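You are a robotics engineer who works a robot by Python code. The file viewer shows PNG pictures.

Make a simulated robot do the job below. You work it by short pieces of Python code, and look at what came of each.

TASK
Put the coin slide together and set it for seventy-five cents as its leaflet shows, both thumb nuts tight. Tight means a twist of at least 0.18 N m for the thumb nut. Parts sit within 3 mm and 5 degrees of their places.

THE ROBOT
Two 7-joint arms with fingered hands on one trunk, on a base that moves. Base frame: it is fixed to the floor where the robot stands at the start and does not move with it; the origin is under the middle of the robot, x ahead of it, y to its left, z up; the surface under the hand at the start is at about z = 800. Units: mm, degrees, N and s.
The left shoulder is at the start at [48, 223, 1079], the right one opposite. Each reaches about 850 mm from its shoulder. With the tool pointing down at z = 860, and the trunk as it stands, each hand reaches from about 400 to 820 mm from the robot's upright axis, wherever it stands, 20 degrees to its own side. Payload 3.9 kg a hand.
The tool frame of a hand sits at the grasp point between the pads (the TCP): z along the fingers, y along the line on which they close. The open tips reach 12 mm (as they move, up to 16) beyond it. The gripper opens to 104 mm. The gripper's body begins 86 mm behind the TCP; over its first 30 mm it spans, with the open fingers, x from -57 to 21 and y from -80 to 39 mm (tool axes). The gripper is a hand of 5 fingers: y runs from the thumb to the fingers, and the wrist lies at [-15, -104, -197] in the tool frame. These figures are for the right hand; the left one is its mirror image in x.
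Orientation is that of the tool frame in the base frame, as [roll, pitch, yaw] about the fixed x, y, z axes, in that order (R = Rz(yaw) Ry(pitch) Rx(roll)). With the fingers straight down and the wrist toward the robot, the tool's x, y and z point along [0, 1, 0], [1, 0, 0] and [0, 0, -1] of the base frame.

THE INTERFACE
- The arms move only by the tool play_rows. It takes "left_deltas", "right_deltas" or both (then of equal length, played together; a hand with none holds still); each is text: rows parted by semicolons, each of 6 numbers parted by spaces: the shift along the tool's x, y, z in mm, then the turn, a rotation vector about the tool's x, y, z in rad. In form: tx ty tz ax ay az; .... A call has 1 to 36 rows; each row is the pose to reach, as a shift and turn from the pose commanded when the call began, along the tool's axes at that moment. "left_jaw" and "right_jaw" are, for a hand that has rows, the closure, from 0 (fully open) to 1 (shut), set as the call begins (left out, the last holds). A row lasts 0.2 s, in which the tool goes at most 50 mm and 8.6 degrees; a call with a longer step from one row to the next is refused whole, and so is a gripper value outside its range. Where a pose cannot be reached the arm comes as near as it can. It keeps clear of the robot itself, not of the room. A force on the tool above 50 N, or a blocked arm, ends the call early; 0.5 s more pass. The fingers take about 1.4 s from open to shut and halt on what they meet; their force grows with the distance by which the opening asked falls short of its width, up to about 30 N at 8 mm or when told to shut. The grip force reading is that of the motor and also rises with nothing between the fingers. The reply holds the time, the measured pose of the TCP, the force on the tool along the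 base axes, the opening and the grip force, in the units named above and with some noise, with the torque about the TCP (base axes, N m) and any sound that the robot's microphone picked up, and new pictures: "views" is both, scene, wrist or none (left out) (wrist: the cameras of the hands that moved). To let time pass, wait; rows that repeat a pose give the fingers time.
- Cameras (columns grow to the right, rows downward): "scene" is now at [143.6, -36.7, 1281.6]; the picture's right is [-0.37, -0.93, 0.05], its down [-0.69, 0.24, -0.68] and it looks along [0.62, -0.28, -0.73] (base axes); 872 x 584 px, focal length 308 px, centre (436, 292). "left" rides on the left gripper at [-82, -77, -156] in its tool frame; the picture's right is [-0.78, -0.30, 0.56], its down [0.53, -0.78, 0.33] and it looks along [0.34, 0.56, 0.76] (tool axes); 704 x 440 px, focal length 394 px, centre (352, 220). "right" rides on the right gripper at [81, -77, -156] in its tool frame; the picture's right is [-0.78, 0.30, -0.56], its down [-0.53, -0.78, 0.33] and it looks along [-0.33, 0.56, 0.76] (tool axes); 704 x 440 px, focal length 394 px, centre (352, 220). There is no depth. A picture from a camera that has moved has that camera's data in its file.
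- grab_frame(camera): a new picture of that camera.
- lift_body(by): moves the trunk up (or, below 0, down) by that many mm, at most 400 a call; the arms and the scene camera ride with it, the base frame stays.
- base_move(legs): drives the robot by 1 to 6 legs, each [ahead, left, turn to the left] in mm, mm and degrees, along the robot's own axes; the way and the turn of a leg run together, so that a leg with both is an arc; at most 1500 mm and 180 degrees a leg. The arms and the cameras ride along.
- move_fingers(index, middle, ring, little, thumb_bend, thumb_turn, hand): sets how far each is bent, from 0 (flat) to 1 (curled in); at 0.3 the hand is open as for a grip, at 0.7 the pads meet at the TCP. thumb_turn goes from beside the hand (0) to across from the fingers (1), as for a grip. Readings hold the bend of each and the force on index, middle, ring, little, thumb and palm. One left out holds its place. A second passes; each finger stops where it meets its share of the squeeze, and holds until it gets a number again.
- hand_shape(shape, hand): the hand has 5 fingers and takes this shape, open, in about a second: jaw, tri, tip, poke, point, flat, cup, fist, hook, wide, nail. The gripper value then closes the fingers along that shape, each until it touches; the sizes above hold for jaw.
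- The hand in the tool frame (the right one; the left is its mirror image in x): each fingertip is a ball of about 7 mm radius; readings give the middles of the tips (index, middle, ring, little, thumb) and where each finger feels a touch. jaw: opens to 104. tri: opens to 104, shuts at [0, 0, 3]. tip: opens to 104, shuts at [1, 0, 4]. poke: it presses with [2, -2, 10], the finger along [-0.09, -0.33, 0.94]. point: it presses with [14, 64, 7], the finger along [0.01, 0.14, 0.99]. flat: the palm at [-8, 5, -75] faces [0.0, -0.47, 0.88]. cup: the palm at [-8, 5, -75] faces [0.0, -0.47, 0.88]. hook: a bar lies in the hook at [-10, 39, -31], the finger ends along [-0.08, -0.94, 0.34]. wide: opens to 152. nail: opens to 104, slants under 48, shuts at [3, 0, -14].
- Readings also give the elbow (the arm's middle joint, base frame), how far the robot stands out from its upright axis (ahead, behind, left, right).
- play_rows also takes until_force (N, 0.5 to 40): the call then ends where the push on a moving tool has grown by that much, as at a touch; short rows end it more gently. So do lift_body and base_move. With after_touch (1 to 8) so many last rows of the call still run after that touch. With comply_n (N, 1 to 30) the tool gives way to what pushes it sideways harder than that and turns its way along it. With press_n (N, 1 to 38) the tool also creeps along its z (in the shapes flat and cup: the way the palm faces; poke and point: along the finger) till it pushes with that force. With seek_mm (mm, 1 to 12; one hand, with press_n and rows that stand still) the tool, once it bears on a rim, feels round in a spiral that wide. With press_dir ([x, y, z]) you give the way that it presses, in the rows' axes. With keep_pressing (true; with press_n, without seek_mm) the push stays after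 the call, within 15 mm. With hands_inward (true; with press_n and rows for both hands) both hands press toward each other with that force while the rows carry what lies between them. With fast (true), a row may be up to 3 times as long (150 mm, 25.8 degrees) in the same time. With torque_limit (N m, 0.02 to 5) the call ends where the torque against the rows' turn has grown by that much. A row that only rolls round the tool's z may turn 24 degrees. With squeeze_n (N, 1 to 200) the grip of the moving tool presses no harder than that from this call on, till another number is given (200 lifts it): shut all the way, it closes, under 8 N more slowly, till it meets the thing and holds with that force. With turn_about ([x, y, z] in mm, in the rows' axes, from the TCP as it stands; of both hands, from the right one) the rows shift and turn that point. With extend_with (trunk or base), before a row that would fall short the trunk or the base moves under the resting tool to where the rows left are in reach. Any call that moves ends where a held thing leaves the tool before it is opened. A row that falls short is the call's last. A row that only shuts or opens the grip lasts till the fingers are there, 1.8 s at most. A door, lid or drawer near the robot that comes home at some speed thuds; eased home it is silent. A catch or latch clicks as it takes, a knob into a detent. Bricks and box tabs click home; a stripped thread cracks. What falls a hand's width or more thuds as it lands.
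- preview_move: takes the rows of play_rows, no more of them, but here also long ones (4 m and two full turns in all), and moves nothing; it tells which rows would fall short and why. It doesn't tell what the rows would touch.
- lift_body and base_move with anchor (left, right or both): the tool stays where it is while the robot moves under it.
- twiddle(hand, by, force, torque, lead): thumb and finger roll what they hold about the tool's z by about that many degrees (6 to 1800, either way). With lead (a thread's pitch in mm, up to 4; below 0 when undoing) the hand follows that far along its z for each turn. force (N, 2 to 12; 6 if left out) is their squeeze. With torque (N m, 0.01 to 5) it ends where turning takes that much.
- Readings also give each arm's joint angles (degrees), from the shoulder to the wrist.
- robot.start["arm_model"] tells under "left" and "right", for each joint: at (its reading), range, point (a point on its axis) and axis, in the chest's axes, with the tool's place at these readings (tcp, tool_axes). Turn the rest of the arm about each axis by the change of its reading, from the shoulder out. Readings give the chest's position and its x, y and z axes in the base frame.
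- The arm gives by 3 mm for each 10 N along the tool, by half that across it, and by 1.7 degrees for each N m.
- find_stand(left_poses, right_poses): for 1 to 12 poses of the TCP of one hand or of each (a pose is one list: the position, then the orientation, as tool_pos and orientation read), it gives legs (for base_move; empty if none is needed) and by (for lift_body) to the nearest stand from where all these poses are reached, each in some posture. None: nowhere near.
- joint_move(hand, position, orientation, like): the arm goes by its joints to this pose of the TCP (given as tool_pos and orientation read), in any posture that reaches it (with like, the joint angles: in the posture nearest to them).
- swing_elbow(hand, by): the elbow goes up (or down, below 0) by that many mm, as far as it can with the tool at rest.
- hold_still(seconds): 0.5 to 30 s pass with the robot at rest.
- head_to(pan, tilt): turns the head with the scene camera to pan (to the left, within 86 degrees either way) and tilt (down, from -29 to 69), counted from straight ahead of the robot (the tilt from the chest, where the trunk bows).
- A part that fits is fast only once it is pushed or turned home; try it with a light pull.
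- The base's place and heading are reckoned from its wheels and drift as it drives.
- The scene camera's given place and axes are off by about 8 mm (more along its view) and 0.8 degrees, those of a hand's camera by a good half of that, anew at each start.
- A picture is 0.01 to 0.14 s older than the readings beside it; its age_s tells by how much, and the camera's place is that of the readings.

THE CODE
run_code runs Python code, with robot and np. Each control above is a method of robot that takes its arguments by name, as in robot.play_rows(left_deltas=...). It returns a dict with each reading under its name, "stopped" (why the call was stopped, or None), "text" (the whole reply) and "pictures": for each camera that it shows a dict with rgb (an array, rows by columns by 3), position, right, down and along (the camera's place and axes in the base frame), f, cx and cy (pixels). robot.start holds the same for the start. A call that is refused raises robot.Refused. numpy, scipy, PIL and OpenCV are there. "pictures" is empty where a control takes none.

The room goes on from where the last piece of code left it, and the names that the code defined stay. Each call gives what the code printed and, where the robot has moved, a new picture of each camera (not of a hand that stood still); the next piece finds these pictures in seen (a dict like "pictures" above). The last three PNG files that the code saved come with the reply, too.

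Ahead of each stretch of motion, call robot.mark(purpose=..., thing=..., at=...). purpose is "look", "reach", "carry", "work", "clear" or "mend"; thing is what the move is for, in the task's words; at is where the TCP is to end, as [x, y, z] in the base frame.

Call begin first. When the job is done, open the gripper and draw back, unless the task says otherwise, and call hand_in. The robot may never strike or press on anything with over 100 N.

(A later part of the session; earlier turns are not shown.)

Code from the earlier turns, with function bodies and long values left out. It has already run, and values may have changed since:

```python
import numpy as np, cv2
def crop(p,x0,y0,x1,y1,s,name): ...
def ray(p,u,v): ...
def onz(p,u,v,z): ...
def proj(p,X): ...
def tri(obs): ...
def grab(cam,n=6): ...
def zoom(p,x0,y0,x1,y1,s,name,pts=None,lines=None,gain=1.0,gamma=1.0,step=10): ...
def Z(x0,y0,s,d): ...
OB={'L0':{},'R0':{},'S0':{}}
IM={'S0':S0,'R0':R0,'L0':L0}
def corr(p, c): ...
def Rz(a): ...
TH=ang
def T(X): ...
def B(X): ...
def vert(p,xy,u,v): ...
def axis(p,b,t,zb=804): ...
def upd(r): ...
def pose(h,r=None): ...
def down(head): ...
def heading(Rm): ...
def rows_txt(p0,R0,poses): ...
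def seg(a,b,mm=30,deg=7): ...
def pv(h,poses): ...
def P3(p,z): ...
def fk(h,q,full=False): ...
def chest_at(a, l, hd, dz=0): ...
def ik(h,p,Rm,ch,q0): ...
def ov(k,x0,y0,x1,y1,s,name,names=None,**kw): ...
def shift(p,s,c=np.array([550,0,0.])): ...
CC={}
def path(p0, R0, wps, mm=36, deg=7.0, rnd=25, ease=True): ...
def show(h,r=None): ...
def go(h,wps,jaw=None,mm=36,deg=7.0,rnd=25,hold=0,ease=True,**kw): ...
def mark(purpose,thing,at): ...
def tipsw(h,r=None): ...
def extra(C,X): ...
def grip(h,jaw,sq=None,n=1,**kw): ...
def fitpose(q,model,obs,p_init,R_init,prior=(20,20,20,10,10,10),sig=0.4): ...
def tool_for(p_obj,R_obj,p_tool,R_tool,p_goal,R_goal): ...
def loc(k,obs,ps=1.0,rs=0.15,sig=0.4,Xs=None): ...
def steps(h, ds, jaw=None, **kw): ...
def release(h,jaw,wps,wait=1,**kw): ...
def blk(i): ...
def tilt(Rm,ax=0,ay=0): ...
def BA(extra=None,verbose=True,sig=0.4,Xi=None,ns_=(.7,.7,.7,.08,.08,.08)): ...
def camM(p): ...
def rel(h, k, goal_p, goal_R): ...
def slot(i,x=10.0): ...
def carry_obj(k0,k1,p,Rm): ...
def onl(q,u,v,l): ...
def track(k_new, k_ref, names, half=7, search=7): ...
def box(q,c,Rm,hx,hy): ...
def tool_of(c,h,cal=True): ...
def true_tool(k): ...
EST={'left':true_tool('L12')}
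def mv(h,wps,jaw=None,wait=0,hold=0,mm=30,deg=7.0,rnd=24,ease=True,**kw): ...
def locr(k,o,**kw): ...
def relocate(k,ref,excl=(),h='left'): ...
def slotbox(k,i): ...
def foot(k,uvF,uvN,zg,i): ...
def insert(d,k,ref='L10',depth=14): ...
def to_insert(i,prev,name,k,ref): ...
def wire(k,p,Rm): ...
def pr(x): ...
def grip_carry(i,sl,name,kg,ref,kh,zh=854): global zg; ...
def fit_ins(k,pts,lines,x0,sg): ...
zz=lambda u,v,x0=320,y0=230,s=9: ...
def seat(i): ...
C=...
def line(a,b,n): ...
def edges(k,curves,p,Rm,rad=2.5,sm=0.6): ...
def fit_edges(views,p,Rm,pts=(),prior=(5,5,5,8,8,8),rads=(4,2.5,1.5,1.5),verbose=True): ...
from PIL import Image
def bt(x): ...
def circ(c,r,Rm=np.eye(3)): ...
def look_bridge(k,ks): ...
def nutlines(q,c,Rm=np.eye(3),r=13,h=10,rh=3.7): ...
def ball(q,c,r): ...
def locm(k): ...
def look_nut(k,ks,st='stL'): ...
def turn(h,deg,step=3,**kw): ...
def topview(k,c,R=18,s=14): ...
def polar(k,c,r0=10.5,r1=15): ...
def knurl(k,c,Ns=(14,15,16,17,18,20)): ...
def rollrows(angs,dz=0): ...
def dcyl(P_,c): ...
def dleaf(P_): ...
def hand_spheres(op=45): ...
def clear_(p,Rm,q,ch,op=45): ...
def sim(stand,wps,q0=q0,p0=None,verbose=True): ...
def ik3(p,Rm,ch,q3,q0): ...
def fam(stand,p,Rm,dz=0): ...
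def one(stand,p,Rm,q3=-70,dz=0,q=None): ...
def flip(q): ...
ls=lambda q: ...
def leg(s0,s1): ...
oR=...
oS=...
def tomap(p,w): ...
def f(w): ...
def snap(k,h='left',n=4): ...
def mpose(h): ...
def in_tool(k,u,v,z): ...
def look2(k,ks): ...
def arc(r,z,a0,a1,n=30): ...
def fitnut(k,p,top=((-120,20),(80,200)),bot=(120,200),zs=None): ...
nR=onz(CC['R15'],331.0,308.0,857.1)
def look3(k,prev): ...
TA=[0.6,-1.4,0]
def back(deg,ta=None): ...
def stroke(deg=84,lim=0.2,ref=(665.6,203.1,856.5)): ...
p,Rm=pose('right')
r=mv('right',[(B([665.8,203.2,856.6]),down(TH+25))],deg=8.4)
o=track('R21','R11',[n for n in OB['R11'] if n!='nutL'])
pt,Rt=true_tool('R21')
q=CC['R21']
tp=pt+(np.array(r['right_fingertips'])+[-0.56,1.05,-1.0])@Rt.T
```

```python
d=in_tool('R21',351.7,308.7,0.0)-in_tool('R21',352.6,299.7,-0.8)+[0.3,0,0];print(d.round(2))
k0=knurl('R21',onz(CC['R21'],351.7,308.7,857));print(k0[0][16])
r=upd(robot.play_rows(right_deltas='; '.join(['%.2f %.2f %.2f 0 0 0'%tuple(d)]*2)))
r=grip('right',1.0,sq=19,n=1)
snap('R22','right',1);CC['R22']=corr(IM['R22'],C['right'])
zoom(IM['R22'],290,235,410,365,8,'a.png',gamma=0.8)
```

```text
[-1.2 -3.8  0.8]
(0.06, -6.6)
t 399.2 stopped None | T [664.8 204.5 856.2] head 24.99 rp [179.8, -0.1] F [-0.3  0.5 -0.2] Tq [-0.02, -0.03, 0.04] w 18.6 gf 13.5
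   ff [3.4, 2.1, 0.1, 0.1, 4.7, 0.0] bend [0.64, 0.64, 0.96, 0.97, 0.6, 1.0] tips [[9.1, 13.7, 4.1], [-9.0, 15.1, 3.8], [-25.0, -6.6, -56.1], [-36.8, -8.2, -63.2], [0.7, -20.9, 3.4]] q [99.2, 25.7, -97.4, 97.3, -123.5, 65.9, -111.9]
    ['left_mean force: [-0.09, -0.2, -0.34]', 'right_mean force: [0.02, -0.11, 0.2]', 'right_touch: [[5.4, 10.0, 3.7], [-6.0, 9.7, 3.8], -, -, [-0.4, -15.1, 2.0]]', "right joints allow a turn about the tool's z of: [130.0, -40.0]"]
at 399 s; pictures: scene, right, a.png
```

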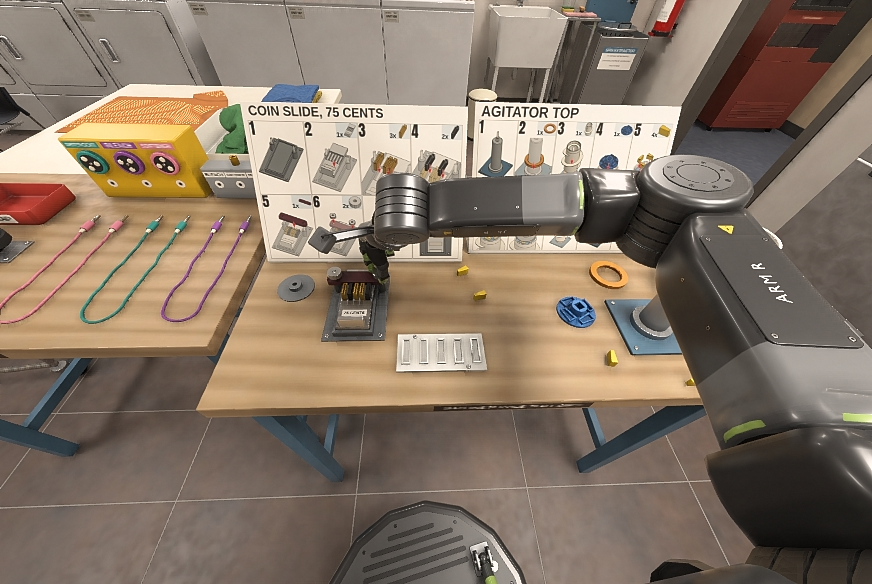

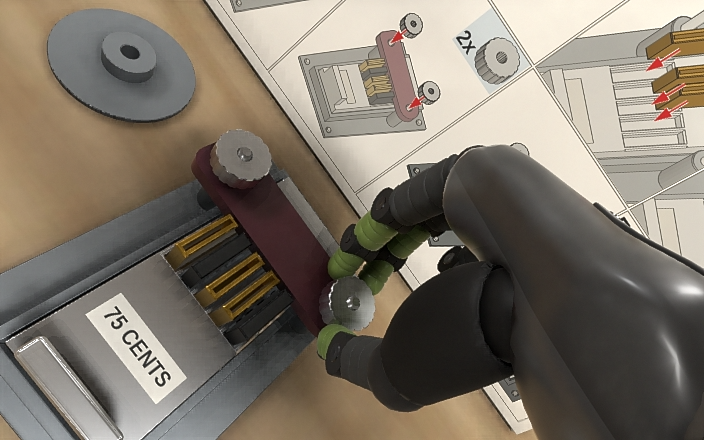

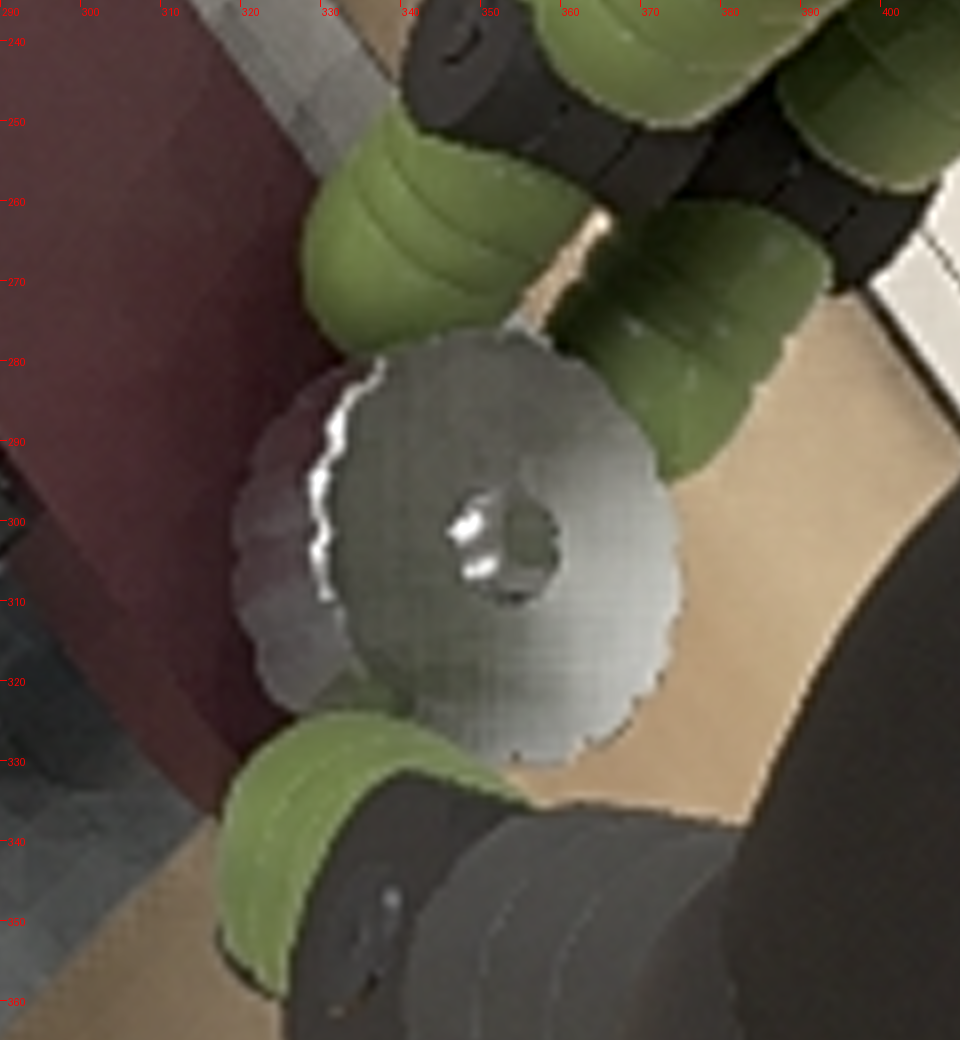

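```python
r=upd(robot.play_rows(right_deltas=rollrows([0,0,0,7,14,21,28]),torque_limit=0.24,turn_about=[0,-1.5,0]));show('right')
snap('R23','right',1);CC['R23']=corr(IM['R23'],C['right'])
zoom(IM['R23'],290,235,410,365,8,'a.png',gamma=0.8)
```

```text
t 401.0 stopped None | T [664.4 204.5 855.7] head -2.41 rp [179.8, -0.6] F [1.6 5.4 0.6] Tq [0.04, -0.02, 0.15] w 14.7 gf 19.3
   ff [12.7, 9.2, 0.0, 0.0, 16.5, 0.0] bend [0.66, 0.65, 1.0, 1.0, 0.62, 1.0] tips [[10.4, 11.2, 4.6], [-8.3, 14.1, 3.4], [-24.9, -3.9, -65.2], [-36.9, -5.6, -69.9], [-5.4, -18.1, 2.4]] q [99.0, 18.4, -97.1, 94.4, -126.5, 84.3, -85.2]
    ['right_touch: [[6.6, 7.6, 4.4], [-6.7, 10.2, 3.7], -, -, [-4.4, -13.3, 2.0]]', "right joints allow a turn about the tool's z of: [100.0, -60.0]"]
at 401 s; pictures: scene, right, a.png
```

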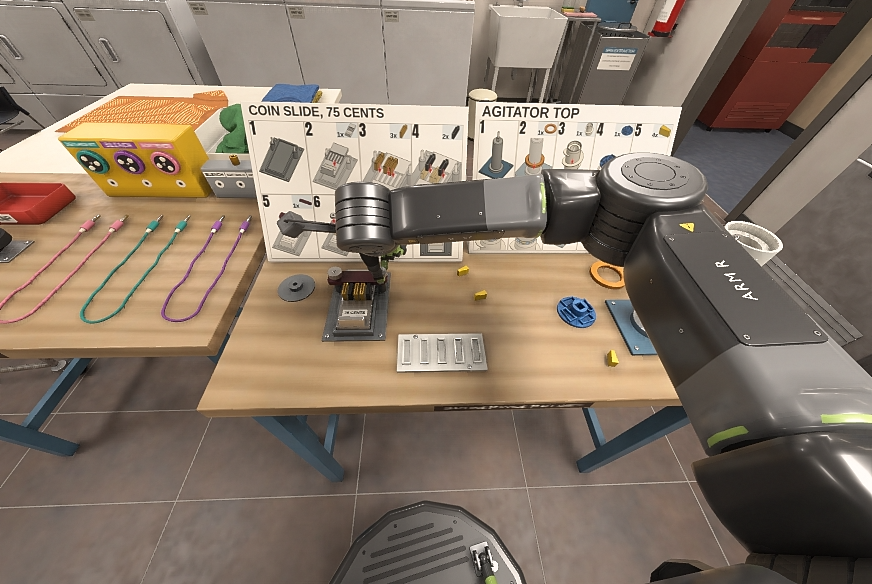

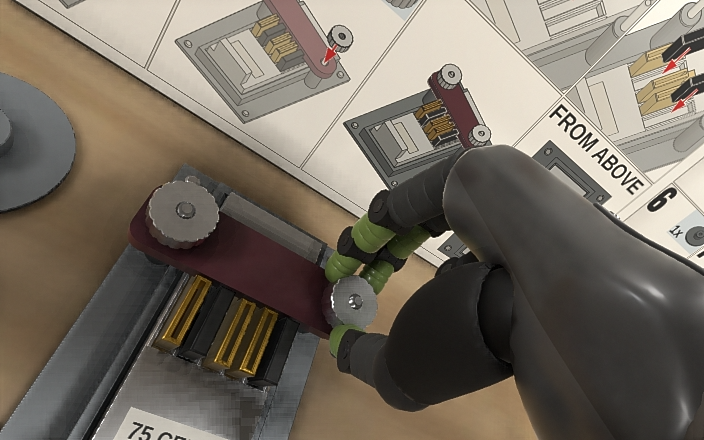

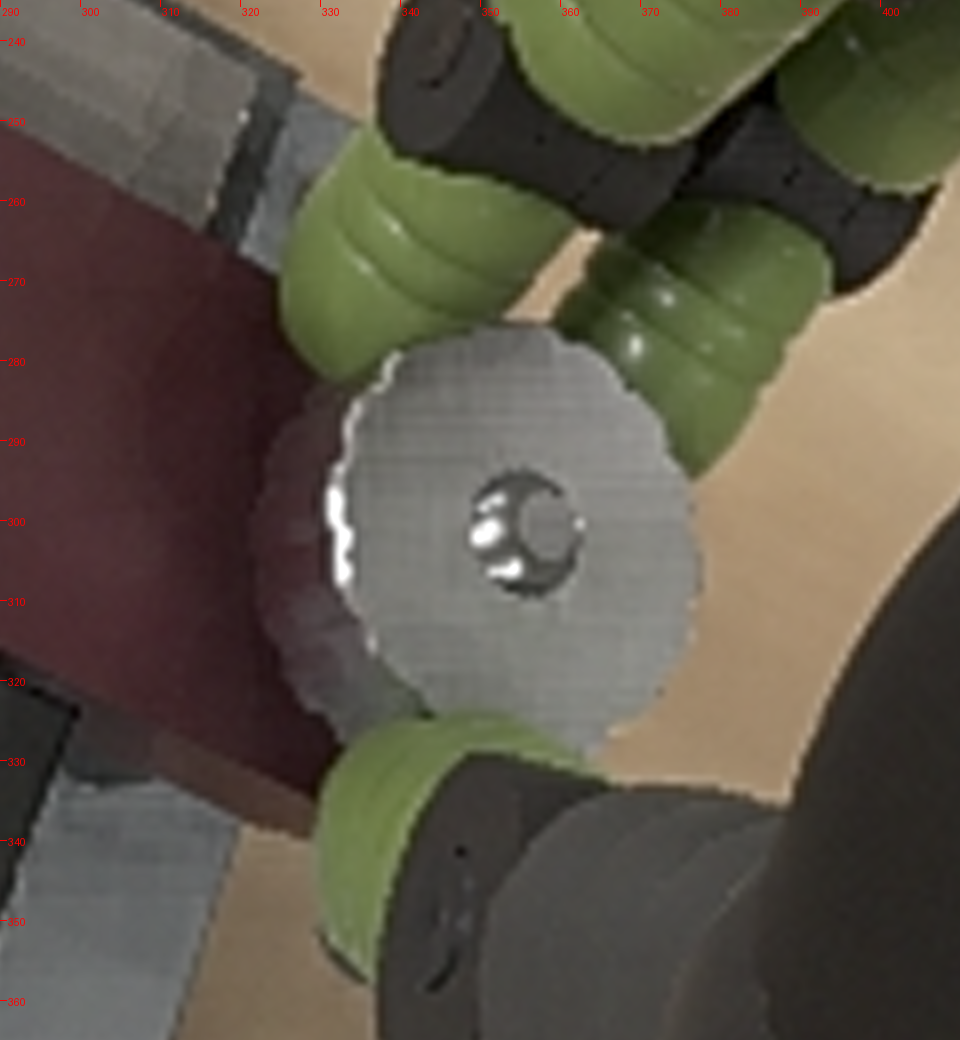

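```python
r=upd(robot.play_rows(right_deltas=rollrows([6,12,18]),torque_limit=0.12,turn_about=[-1,-1.3,0]));show('right')
snap('R24','right',1);CC['R24']=corr(IM['R24'],C['right'])
zoom(IM['R24'],290,235,410,365,8,'a.png',gamma=0.8)
```

```text
t 402.0 stopped None | T [665.  202.9 856. ] head -20.61 rp [179.9, -0.5] F [2.  3.2 0.5] Tq [0.04, -0.04, 0.26] w 14.4 gf 19.0
   ff [15.7, 8.1, 0.0, 0.1, 19.9, 0.0] bend [0.66, 0.65, 1.0, 1.0, 0.62, 1.0] tips [[10.9, 11.5, 4.0], [-8.3, 14.1, 3.4], [-25.1, -3.2, -65.8], [-36.9, -5.6, -69.9], [-4.7, -17.7, 1.7]] q [98.5, 12.8, -96.5, 88.2, -124.1, 95.1, -71.6]
    ['right_touch: [[7.3, 9.7, 3.8], [-7.0, 9.8, 4.2], -, -, [-2.8, -14.0, 1.0]]', "right joints allow a turn about the tool's z of: [80.0, -80.0]"]
at 402 s; pictures: scene, right, a.png
```

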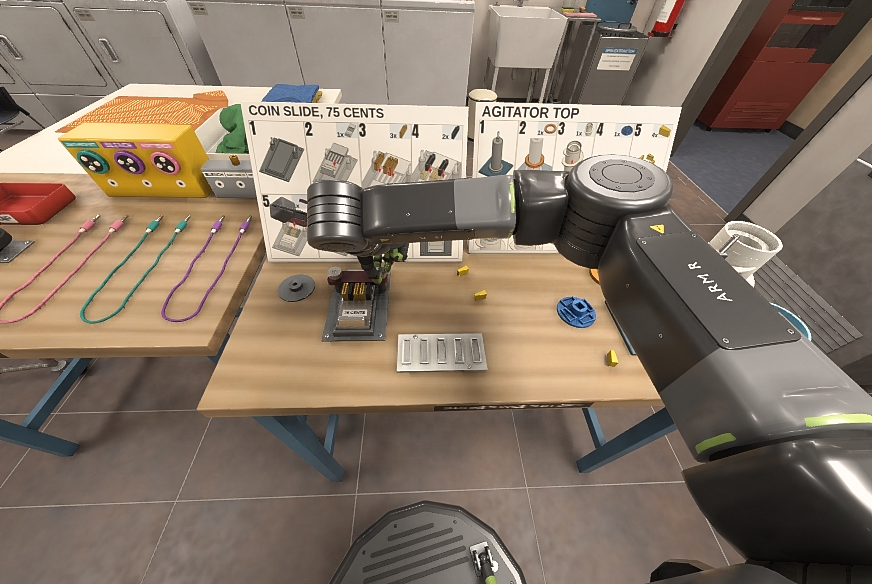

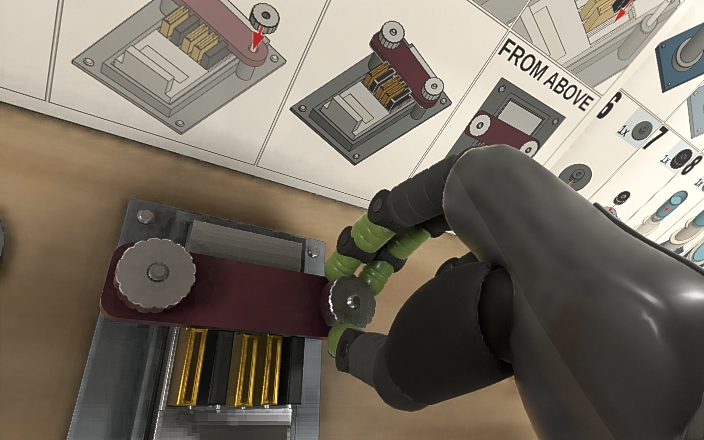

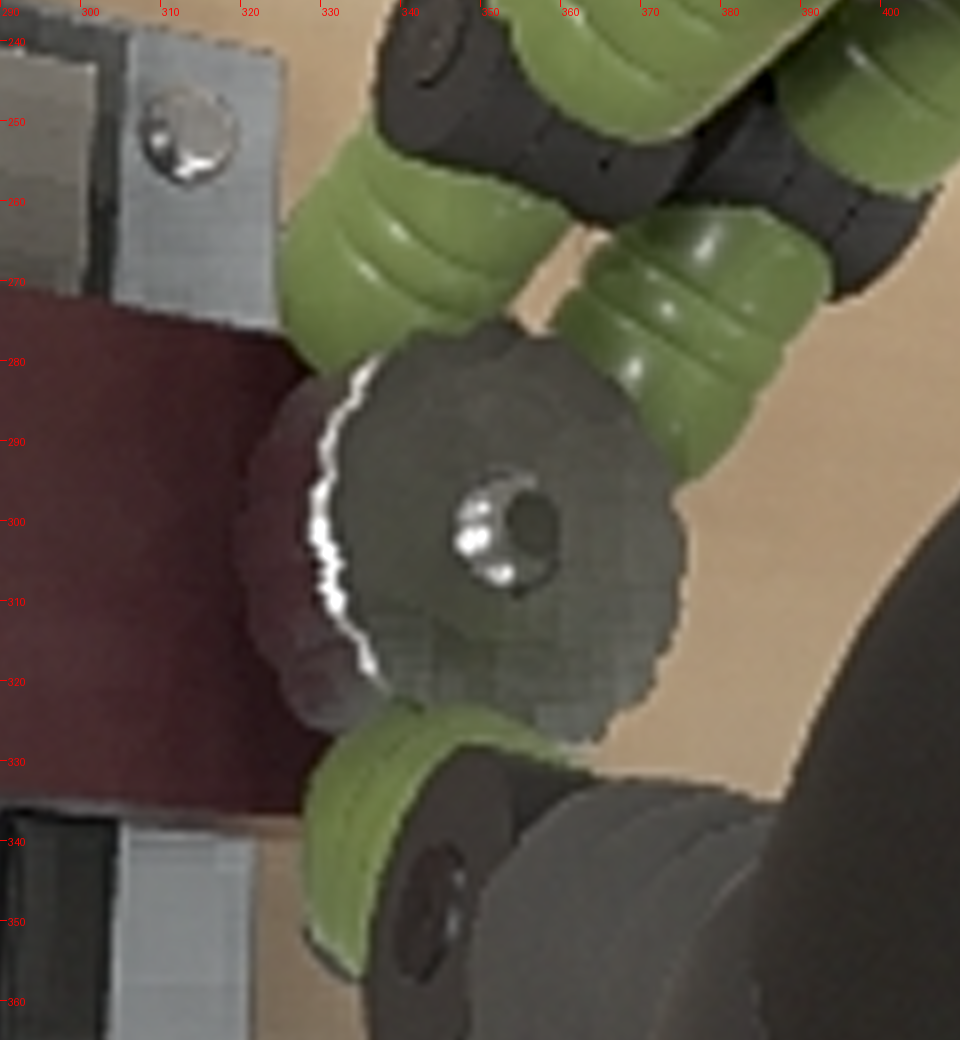

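```python
for i in range(2):
    r=upd(robot.hold_still(seconds=0.5));print(r['right_ft_torque'],r['right_wrist_force'],r['right_fingertips'][4])
snap('R25','right',3);CC['R25']=corr(IM['R25'],C['right'])
cs2={'R21':(351.7,308.7),'R22':(353.3,302.8),'R23':(355.8,301.5),'R24':(353.9,301.5),'R25':(353.9,301.5)}
ims=[knurl(k,onz(CC[k],*uv,T(true_tool(k)[0])[2]+0.8)) for k,uv in cs2.items()];print([i[0][16] for i in ims])
Image.fromarray(np.vstack([cv2.resize(np.clip((i[1]-20)*1.8,0,255).astype(np.uint8),(1440,135)) for i in ims])).save('b.png')
```

```text
[0.01, -0.04, 0.29] [1.9, 0.8, 0.3] [-2.4, -17.8, 2.2]
[-0.04, -0.01, 0.02] [12.9, 0.5, -0.4] [15.3, -0.5, -4.8]
[(0.062, -6.2), (0.038, -5.7), (0.039, -6.2), (0.031, 3.8), (0.01, 11.2)]
at 403 s; pictures: scene, right, b.png
```

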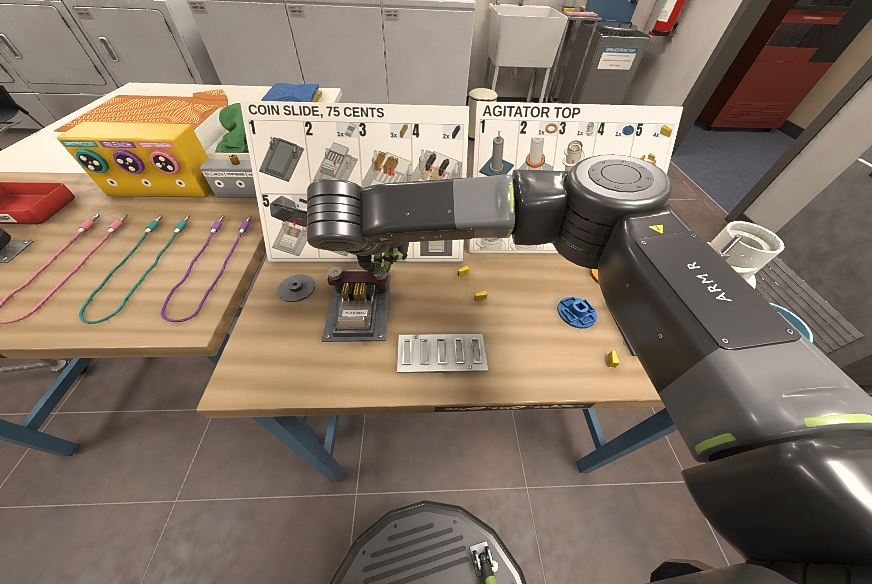

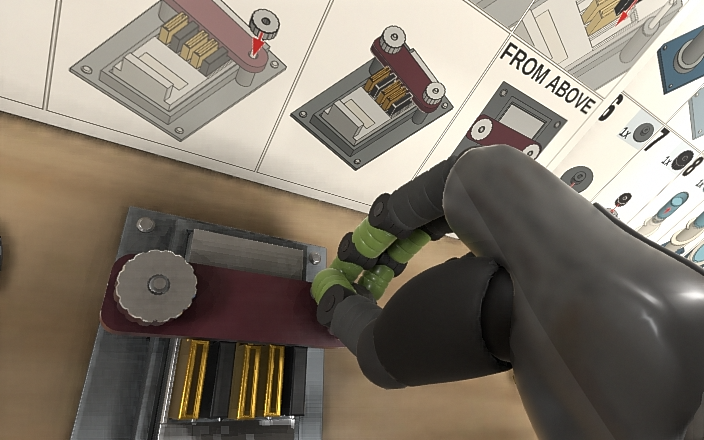

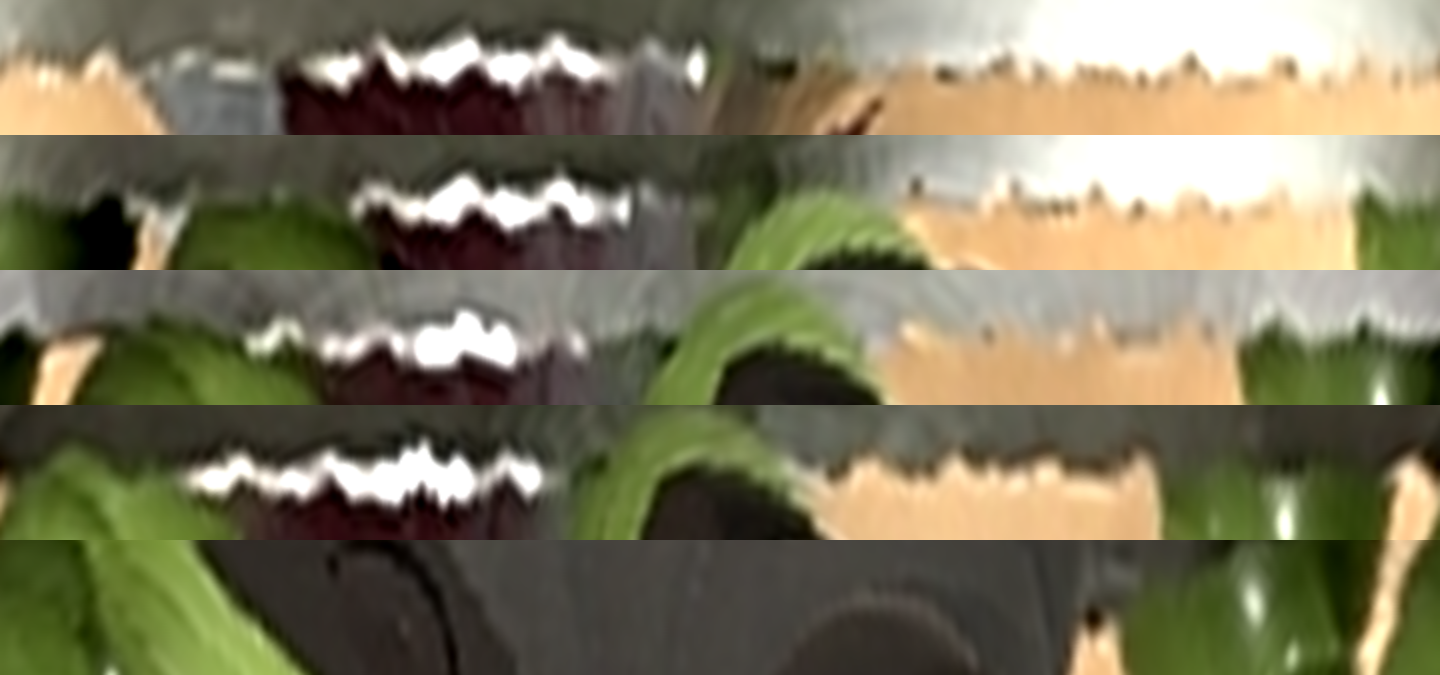

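```python
p,Rm=pose('right');EST['right']=(p,Rm)
wps=[(p+[0,0,40],Rm),(B([600,130,965]),down(TH+5)),(B([530,70,1000]),down(TH+20))]
print(pv('right',wps))
mark('clear','thumb nut',wps[-1][0])
r=mv('right',wps,jaw=0.35,wait=2,mm=30,rnd=36);print(T(r['right_elbow']).round())
snap('R26','right',8);snap('S31','scene',8)
zoom(IM['S31'],300,240,420,355,9,'b.png',gamma=0.8)
Image.fromarray(np.clip(IM['R26']['rgb'],0,255).astype(np.uint8)).resize((1408,880),Image.BICUBIC).save('a.png')
```

```text
every row is in reach
right fingertips at the last pose, as now bent (base frame): [[517.0, -148.0, 1000.0], [519.0, -165.0, 1000.0], [503.0, -180.0, 1069.0], [500.0, -192.0, 1073.0], [509.0, -140.0, 1007.0]]
t 407.6 stopped None | T [ 525.6   69.1 1001.2] head 19.89 rp [-179.7, 0.0] F [ 0.3  0.1 -0.5] Tq [-0.01, 0.03, 0.0] w 69.8 gf 0.0
   ff [0.0, 0.0, 0.0, 0.0, 0.0, 0.1] bend [0.44, 0.44, 0.95, 0.96, 0.43, 0.99] tips [[8.9, 41.2, 4.3], [-10.0, 41.0, 3.6], [-25.1, -7.0, -54.7], [-36.4, -7.5, -62.0], [-0.2, -42.5, 3.2]] q [113.2, 49.2, -79.9, 133.4, -103.0, 90.3, -103.7]
    ["right joints allow a turn about the tool's z of: [310.0, -50.0]"]
[ 461. -275. 1146.]
at 408 s; pictures: scene, right, b.png, a.png
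```

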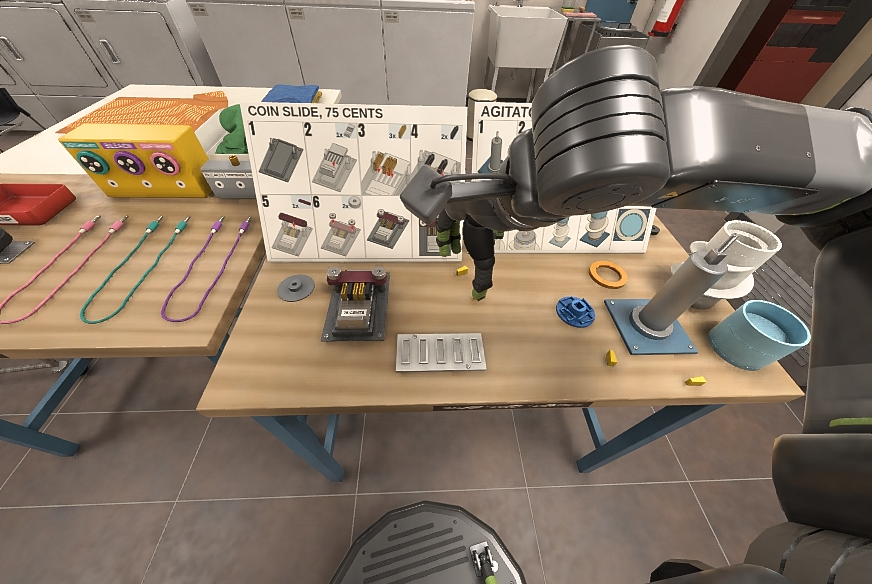

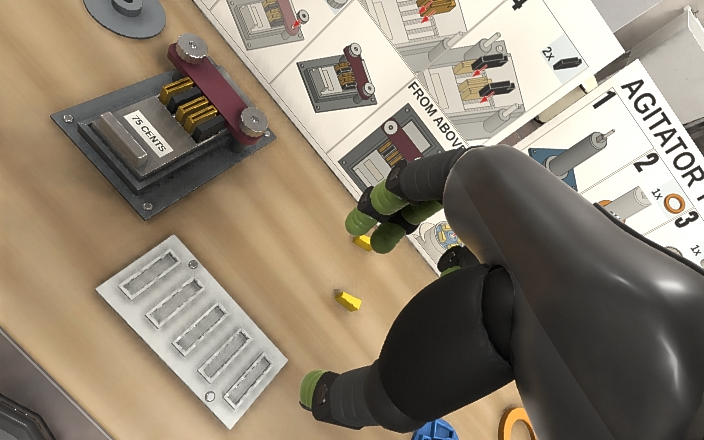

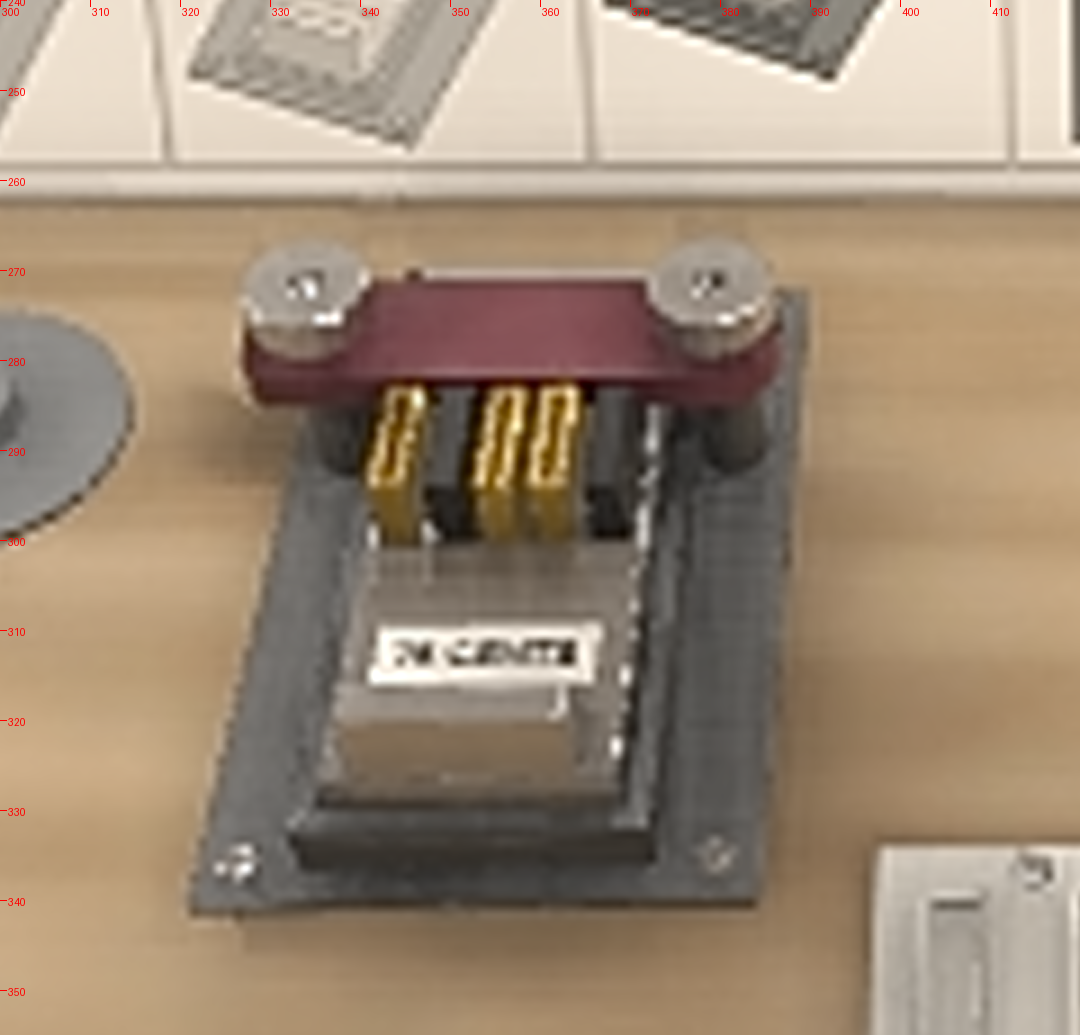

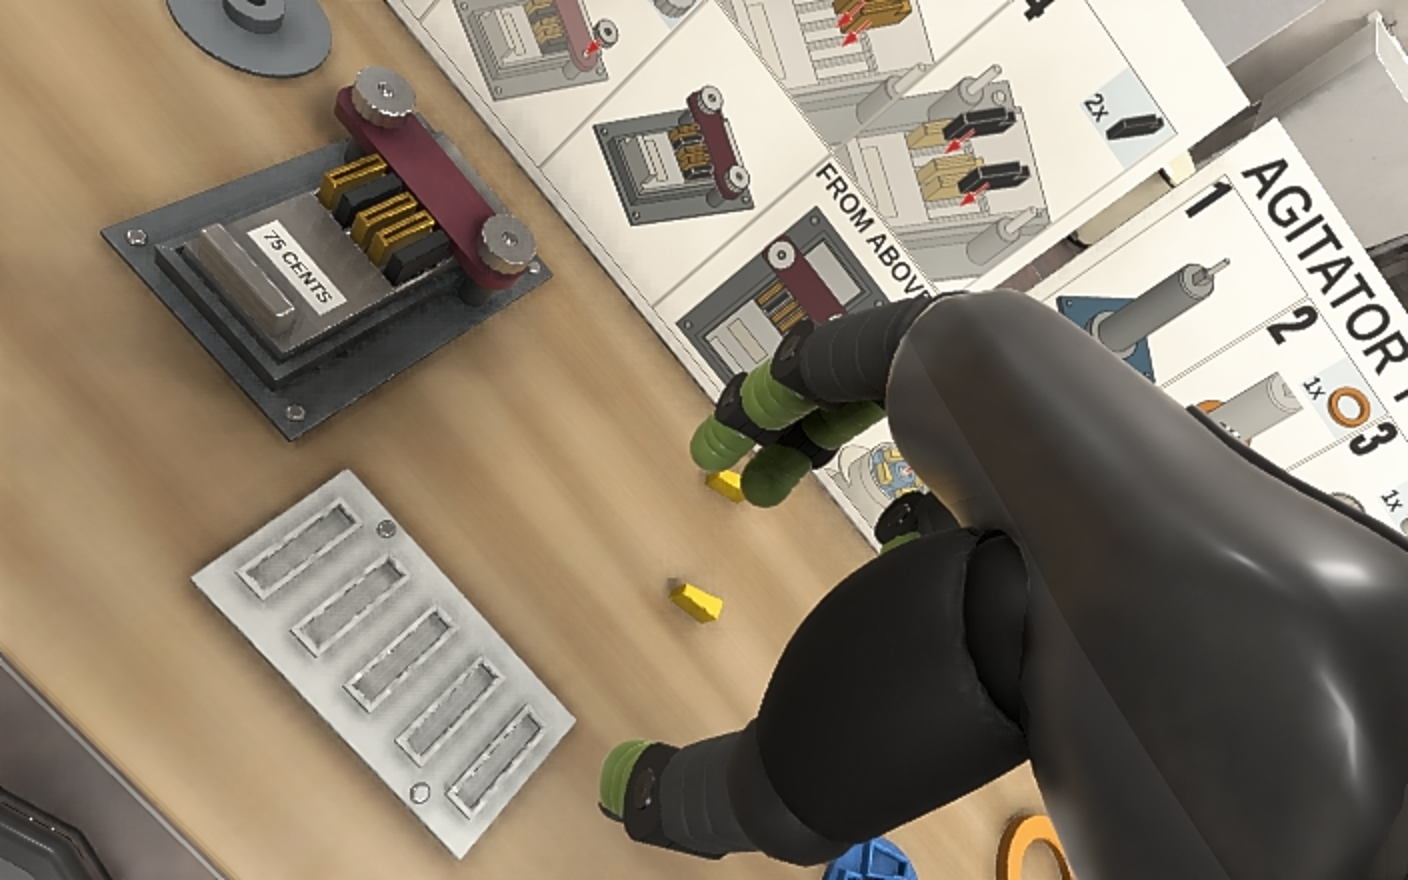

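```python
o=track('R26','R10',[n for n in oR if n not in('stR',)]);locr('R26',o);print(list(o))
locr('S31',track('S31','S24',[n for n in oS if n!='stR']),ps=1.5,rs=0.2)
zoom(IM['R26'],150,20,290,160,8,'a.png',gamma=0.8,lines=nutlines(CC['R26'],B([658.3,290.3,857]))+nutlines(CC['R26'],B([658.8,205.6,857])))
a=tri([(CC['R26'],193.0,45.8),(CC['S31'],333.9,271.6)]);b=tri([(CC['R26'],254.2,119.3),(CC['S31'],378.9,271.2)]);print(T(a[0]).round(1),a[1],T(b[0]).round(1),b[1])
cs3={'L64':(361.6,289.5),'L65':(361.4,290.3),'L67':(370.3,294.3),'R15':(279.8,157.8),'R24':(157.5,271.8),'R26':(193,45.8)}
ims=[knurl(k,onz(CC[k],*uv,857)) for k,uv in cs3.items()];print([i[0][16] for i in ims])
cs4={'R24':(353.9,301.5),'R26':(254.2,119.3)}
ims2=[knurl(k,onz(CC[k],*uv,857)) for k,uv in cs4.items()];print([i[0][16] for i in ims2])
Image.fromarray(np.vstack([cv2.resize(np.clip((i[1]-20)*1.6,0,255).astype(np.uint8),(1440,110)) for i in ims+ims2])).save('b.png')
d=np.abs(IM['S31']['rgb']-IM['S24']['rgb']).mean(2)
Image.fromarray(np.clip(np.vstack([IM['S24']['rgb'][200:420,180:872],IM['S31']['rgb'][200:420,180:872]]),0,255).astype(np.uint8)).resize((1384,880),Image.BICUBIC).save('c.png')
```

```text
loc R26 [-0.64, 0.12, 0.38, 0.01, -0.02, -0.08] rms 0.38 {}
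['sNL', 'sNR', 'pNR', 'pFR', 'hFL', 'hs1', 'hFR', 'Slb1', 'Slb2', 'Slb3', 'Slb4']
loc S31 [-0.17, -0.04, 1.08, 0.02, -0.0, -0.03] rms 0.27 {}
[656.1 288.3 860.5] [array([ 0.1, -0.3]), array([0.1, 0.1])] [652.  203.9 865.9] [array([0. , 0.2]), array([-0.1, -0. ])]
[(0.03, -5.5), (0.033, -7.4), (0.029, -3.3), (0.076, -5.2), (0.065, -5.1), (0.047, -5.1)]
[(0.038, 3.9), (0.063, 3.9)]
at 408 s; pictures: a.png, b.png, c.png
```

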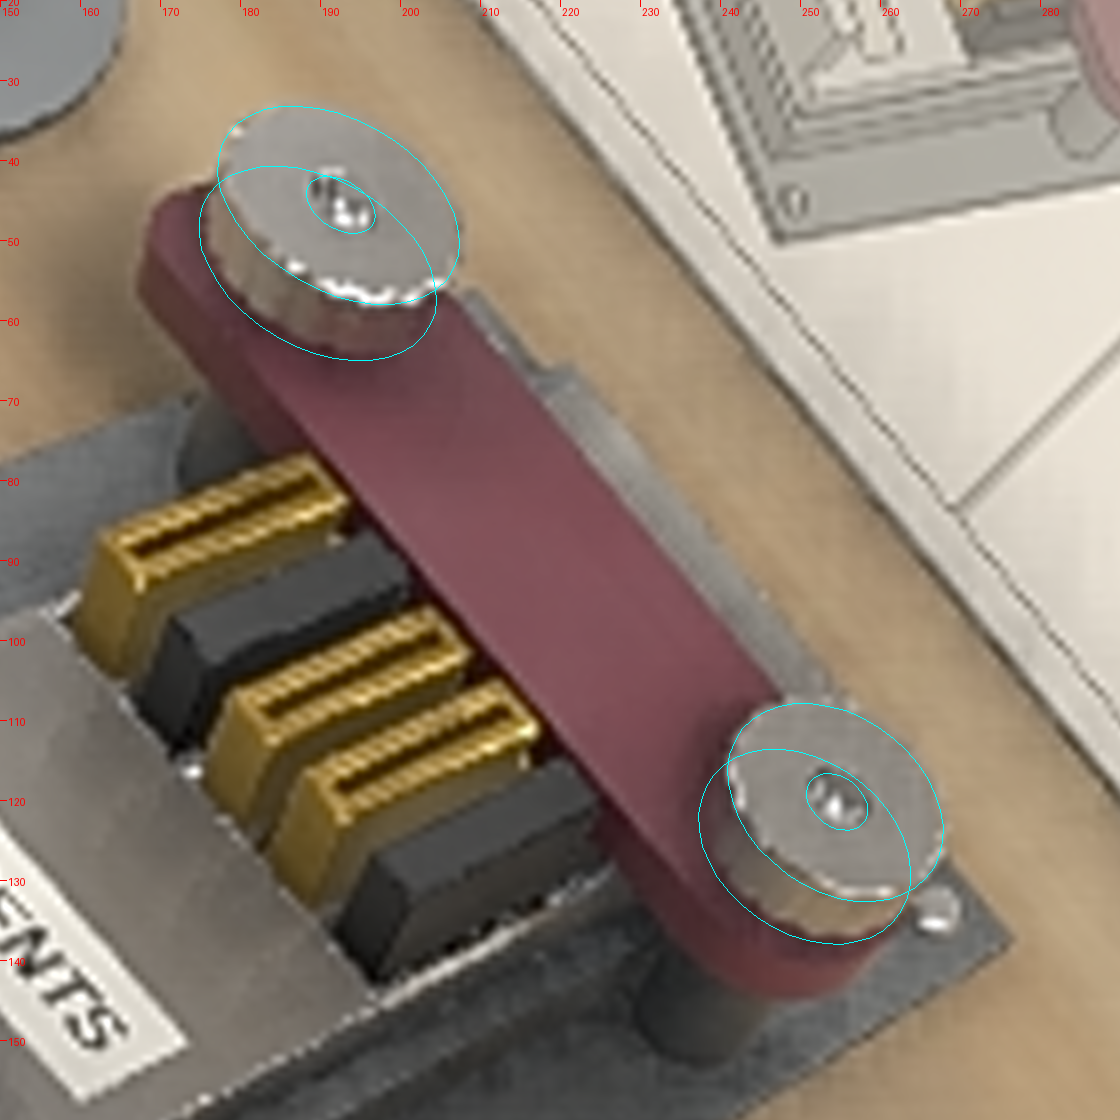

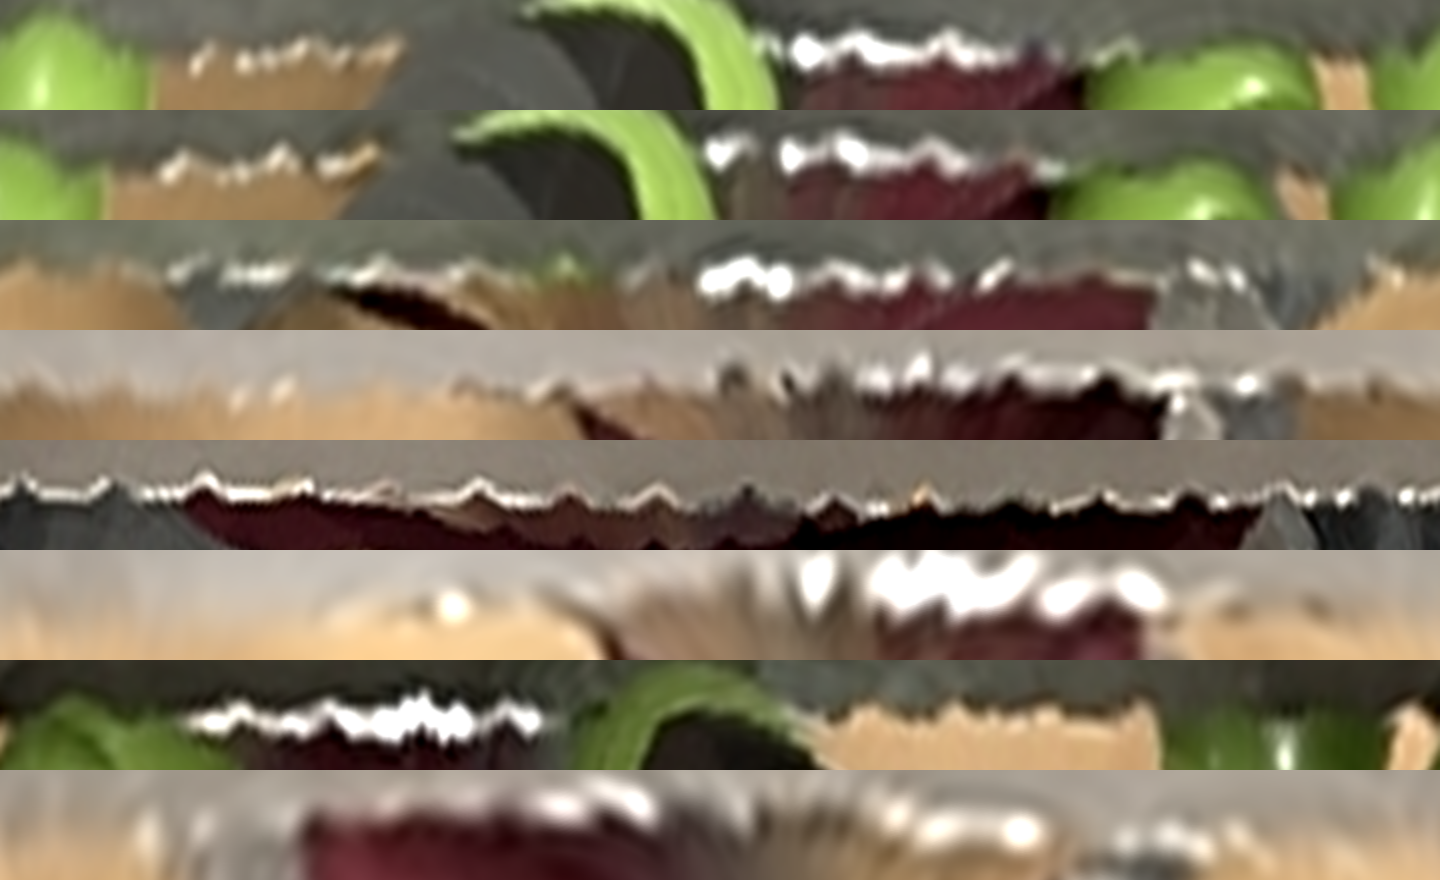

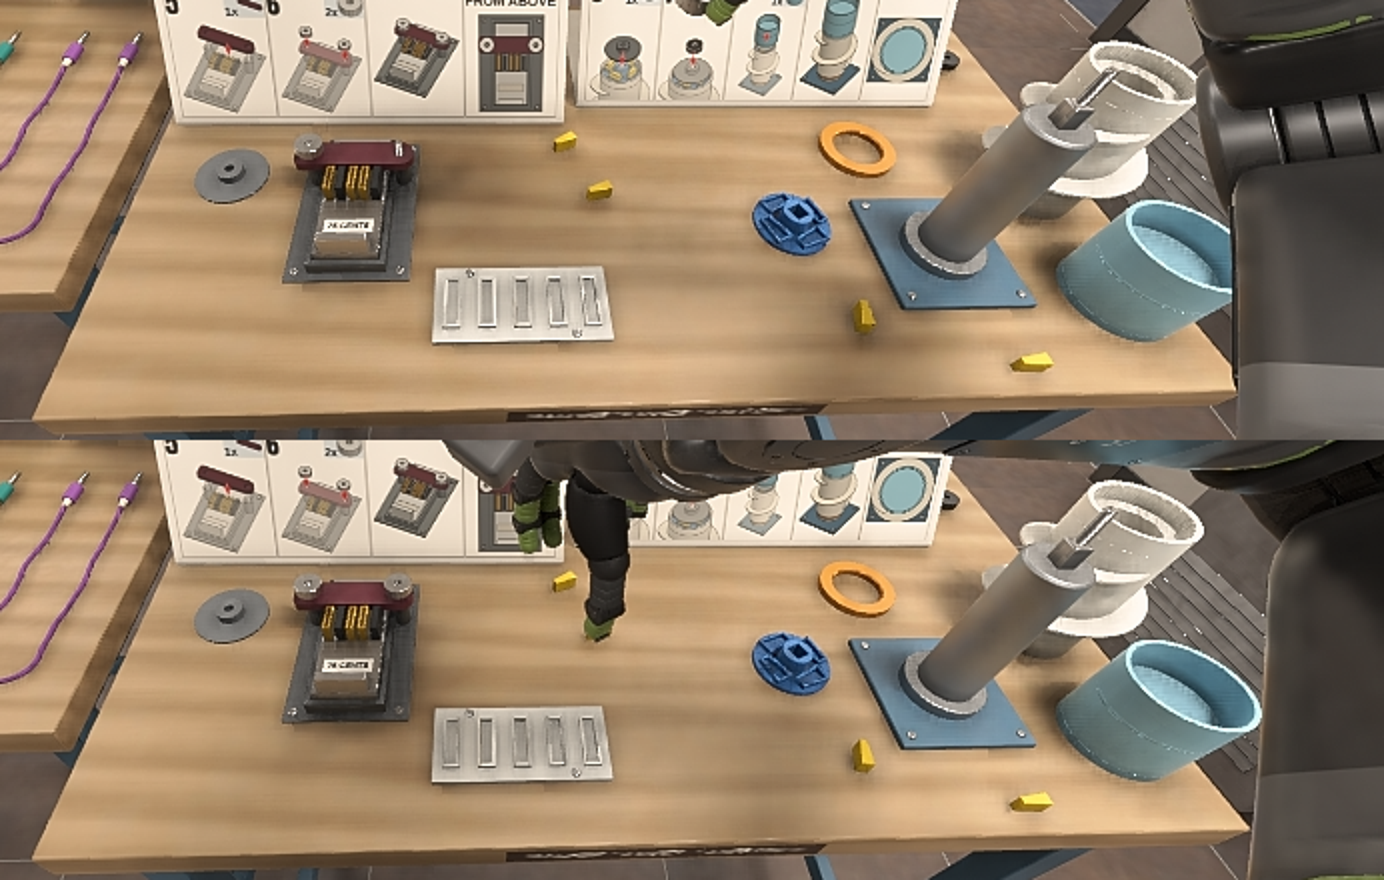

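Request:
hand_in()

```text
Handed in.
```

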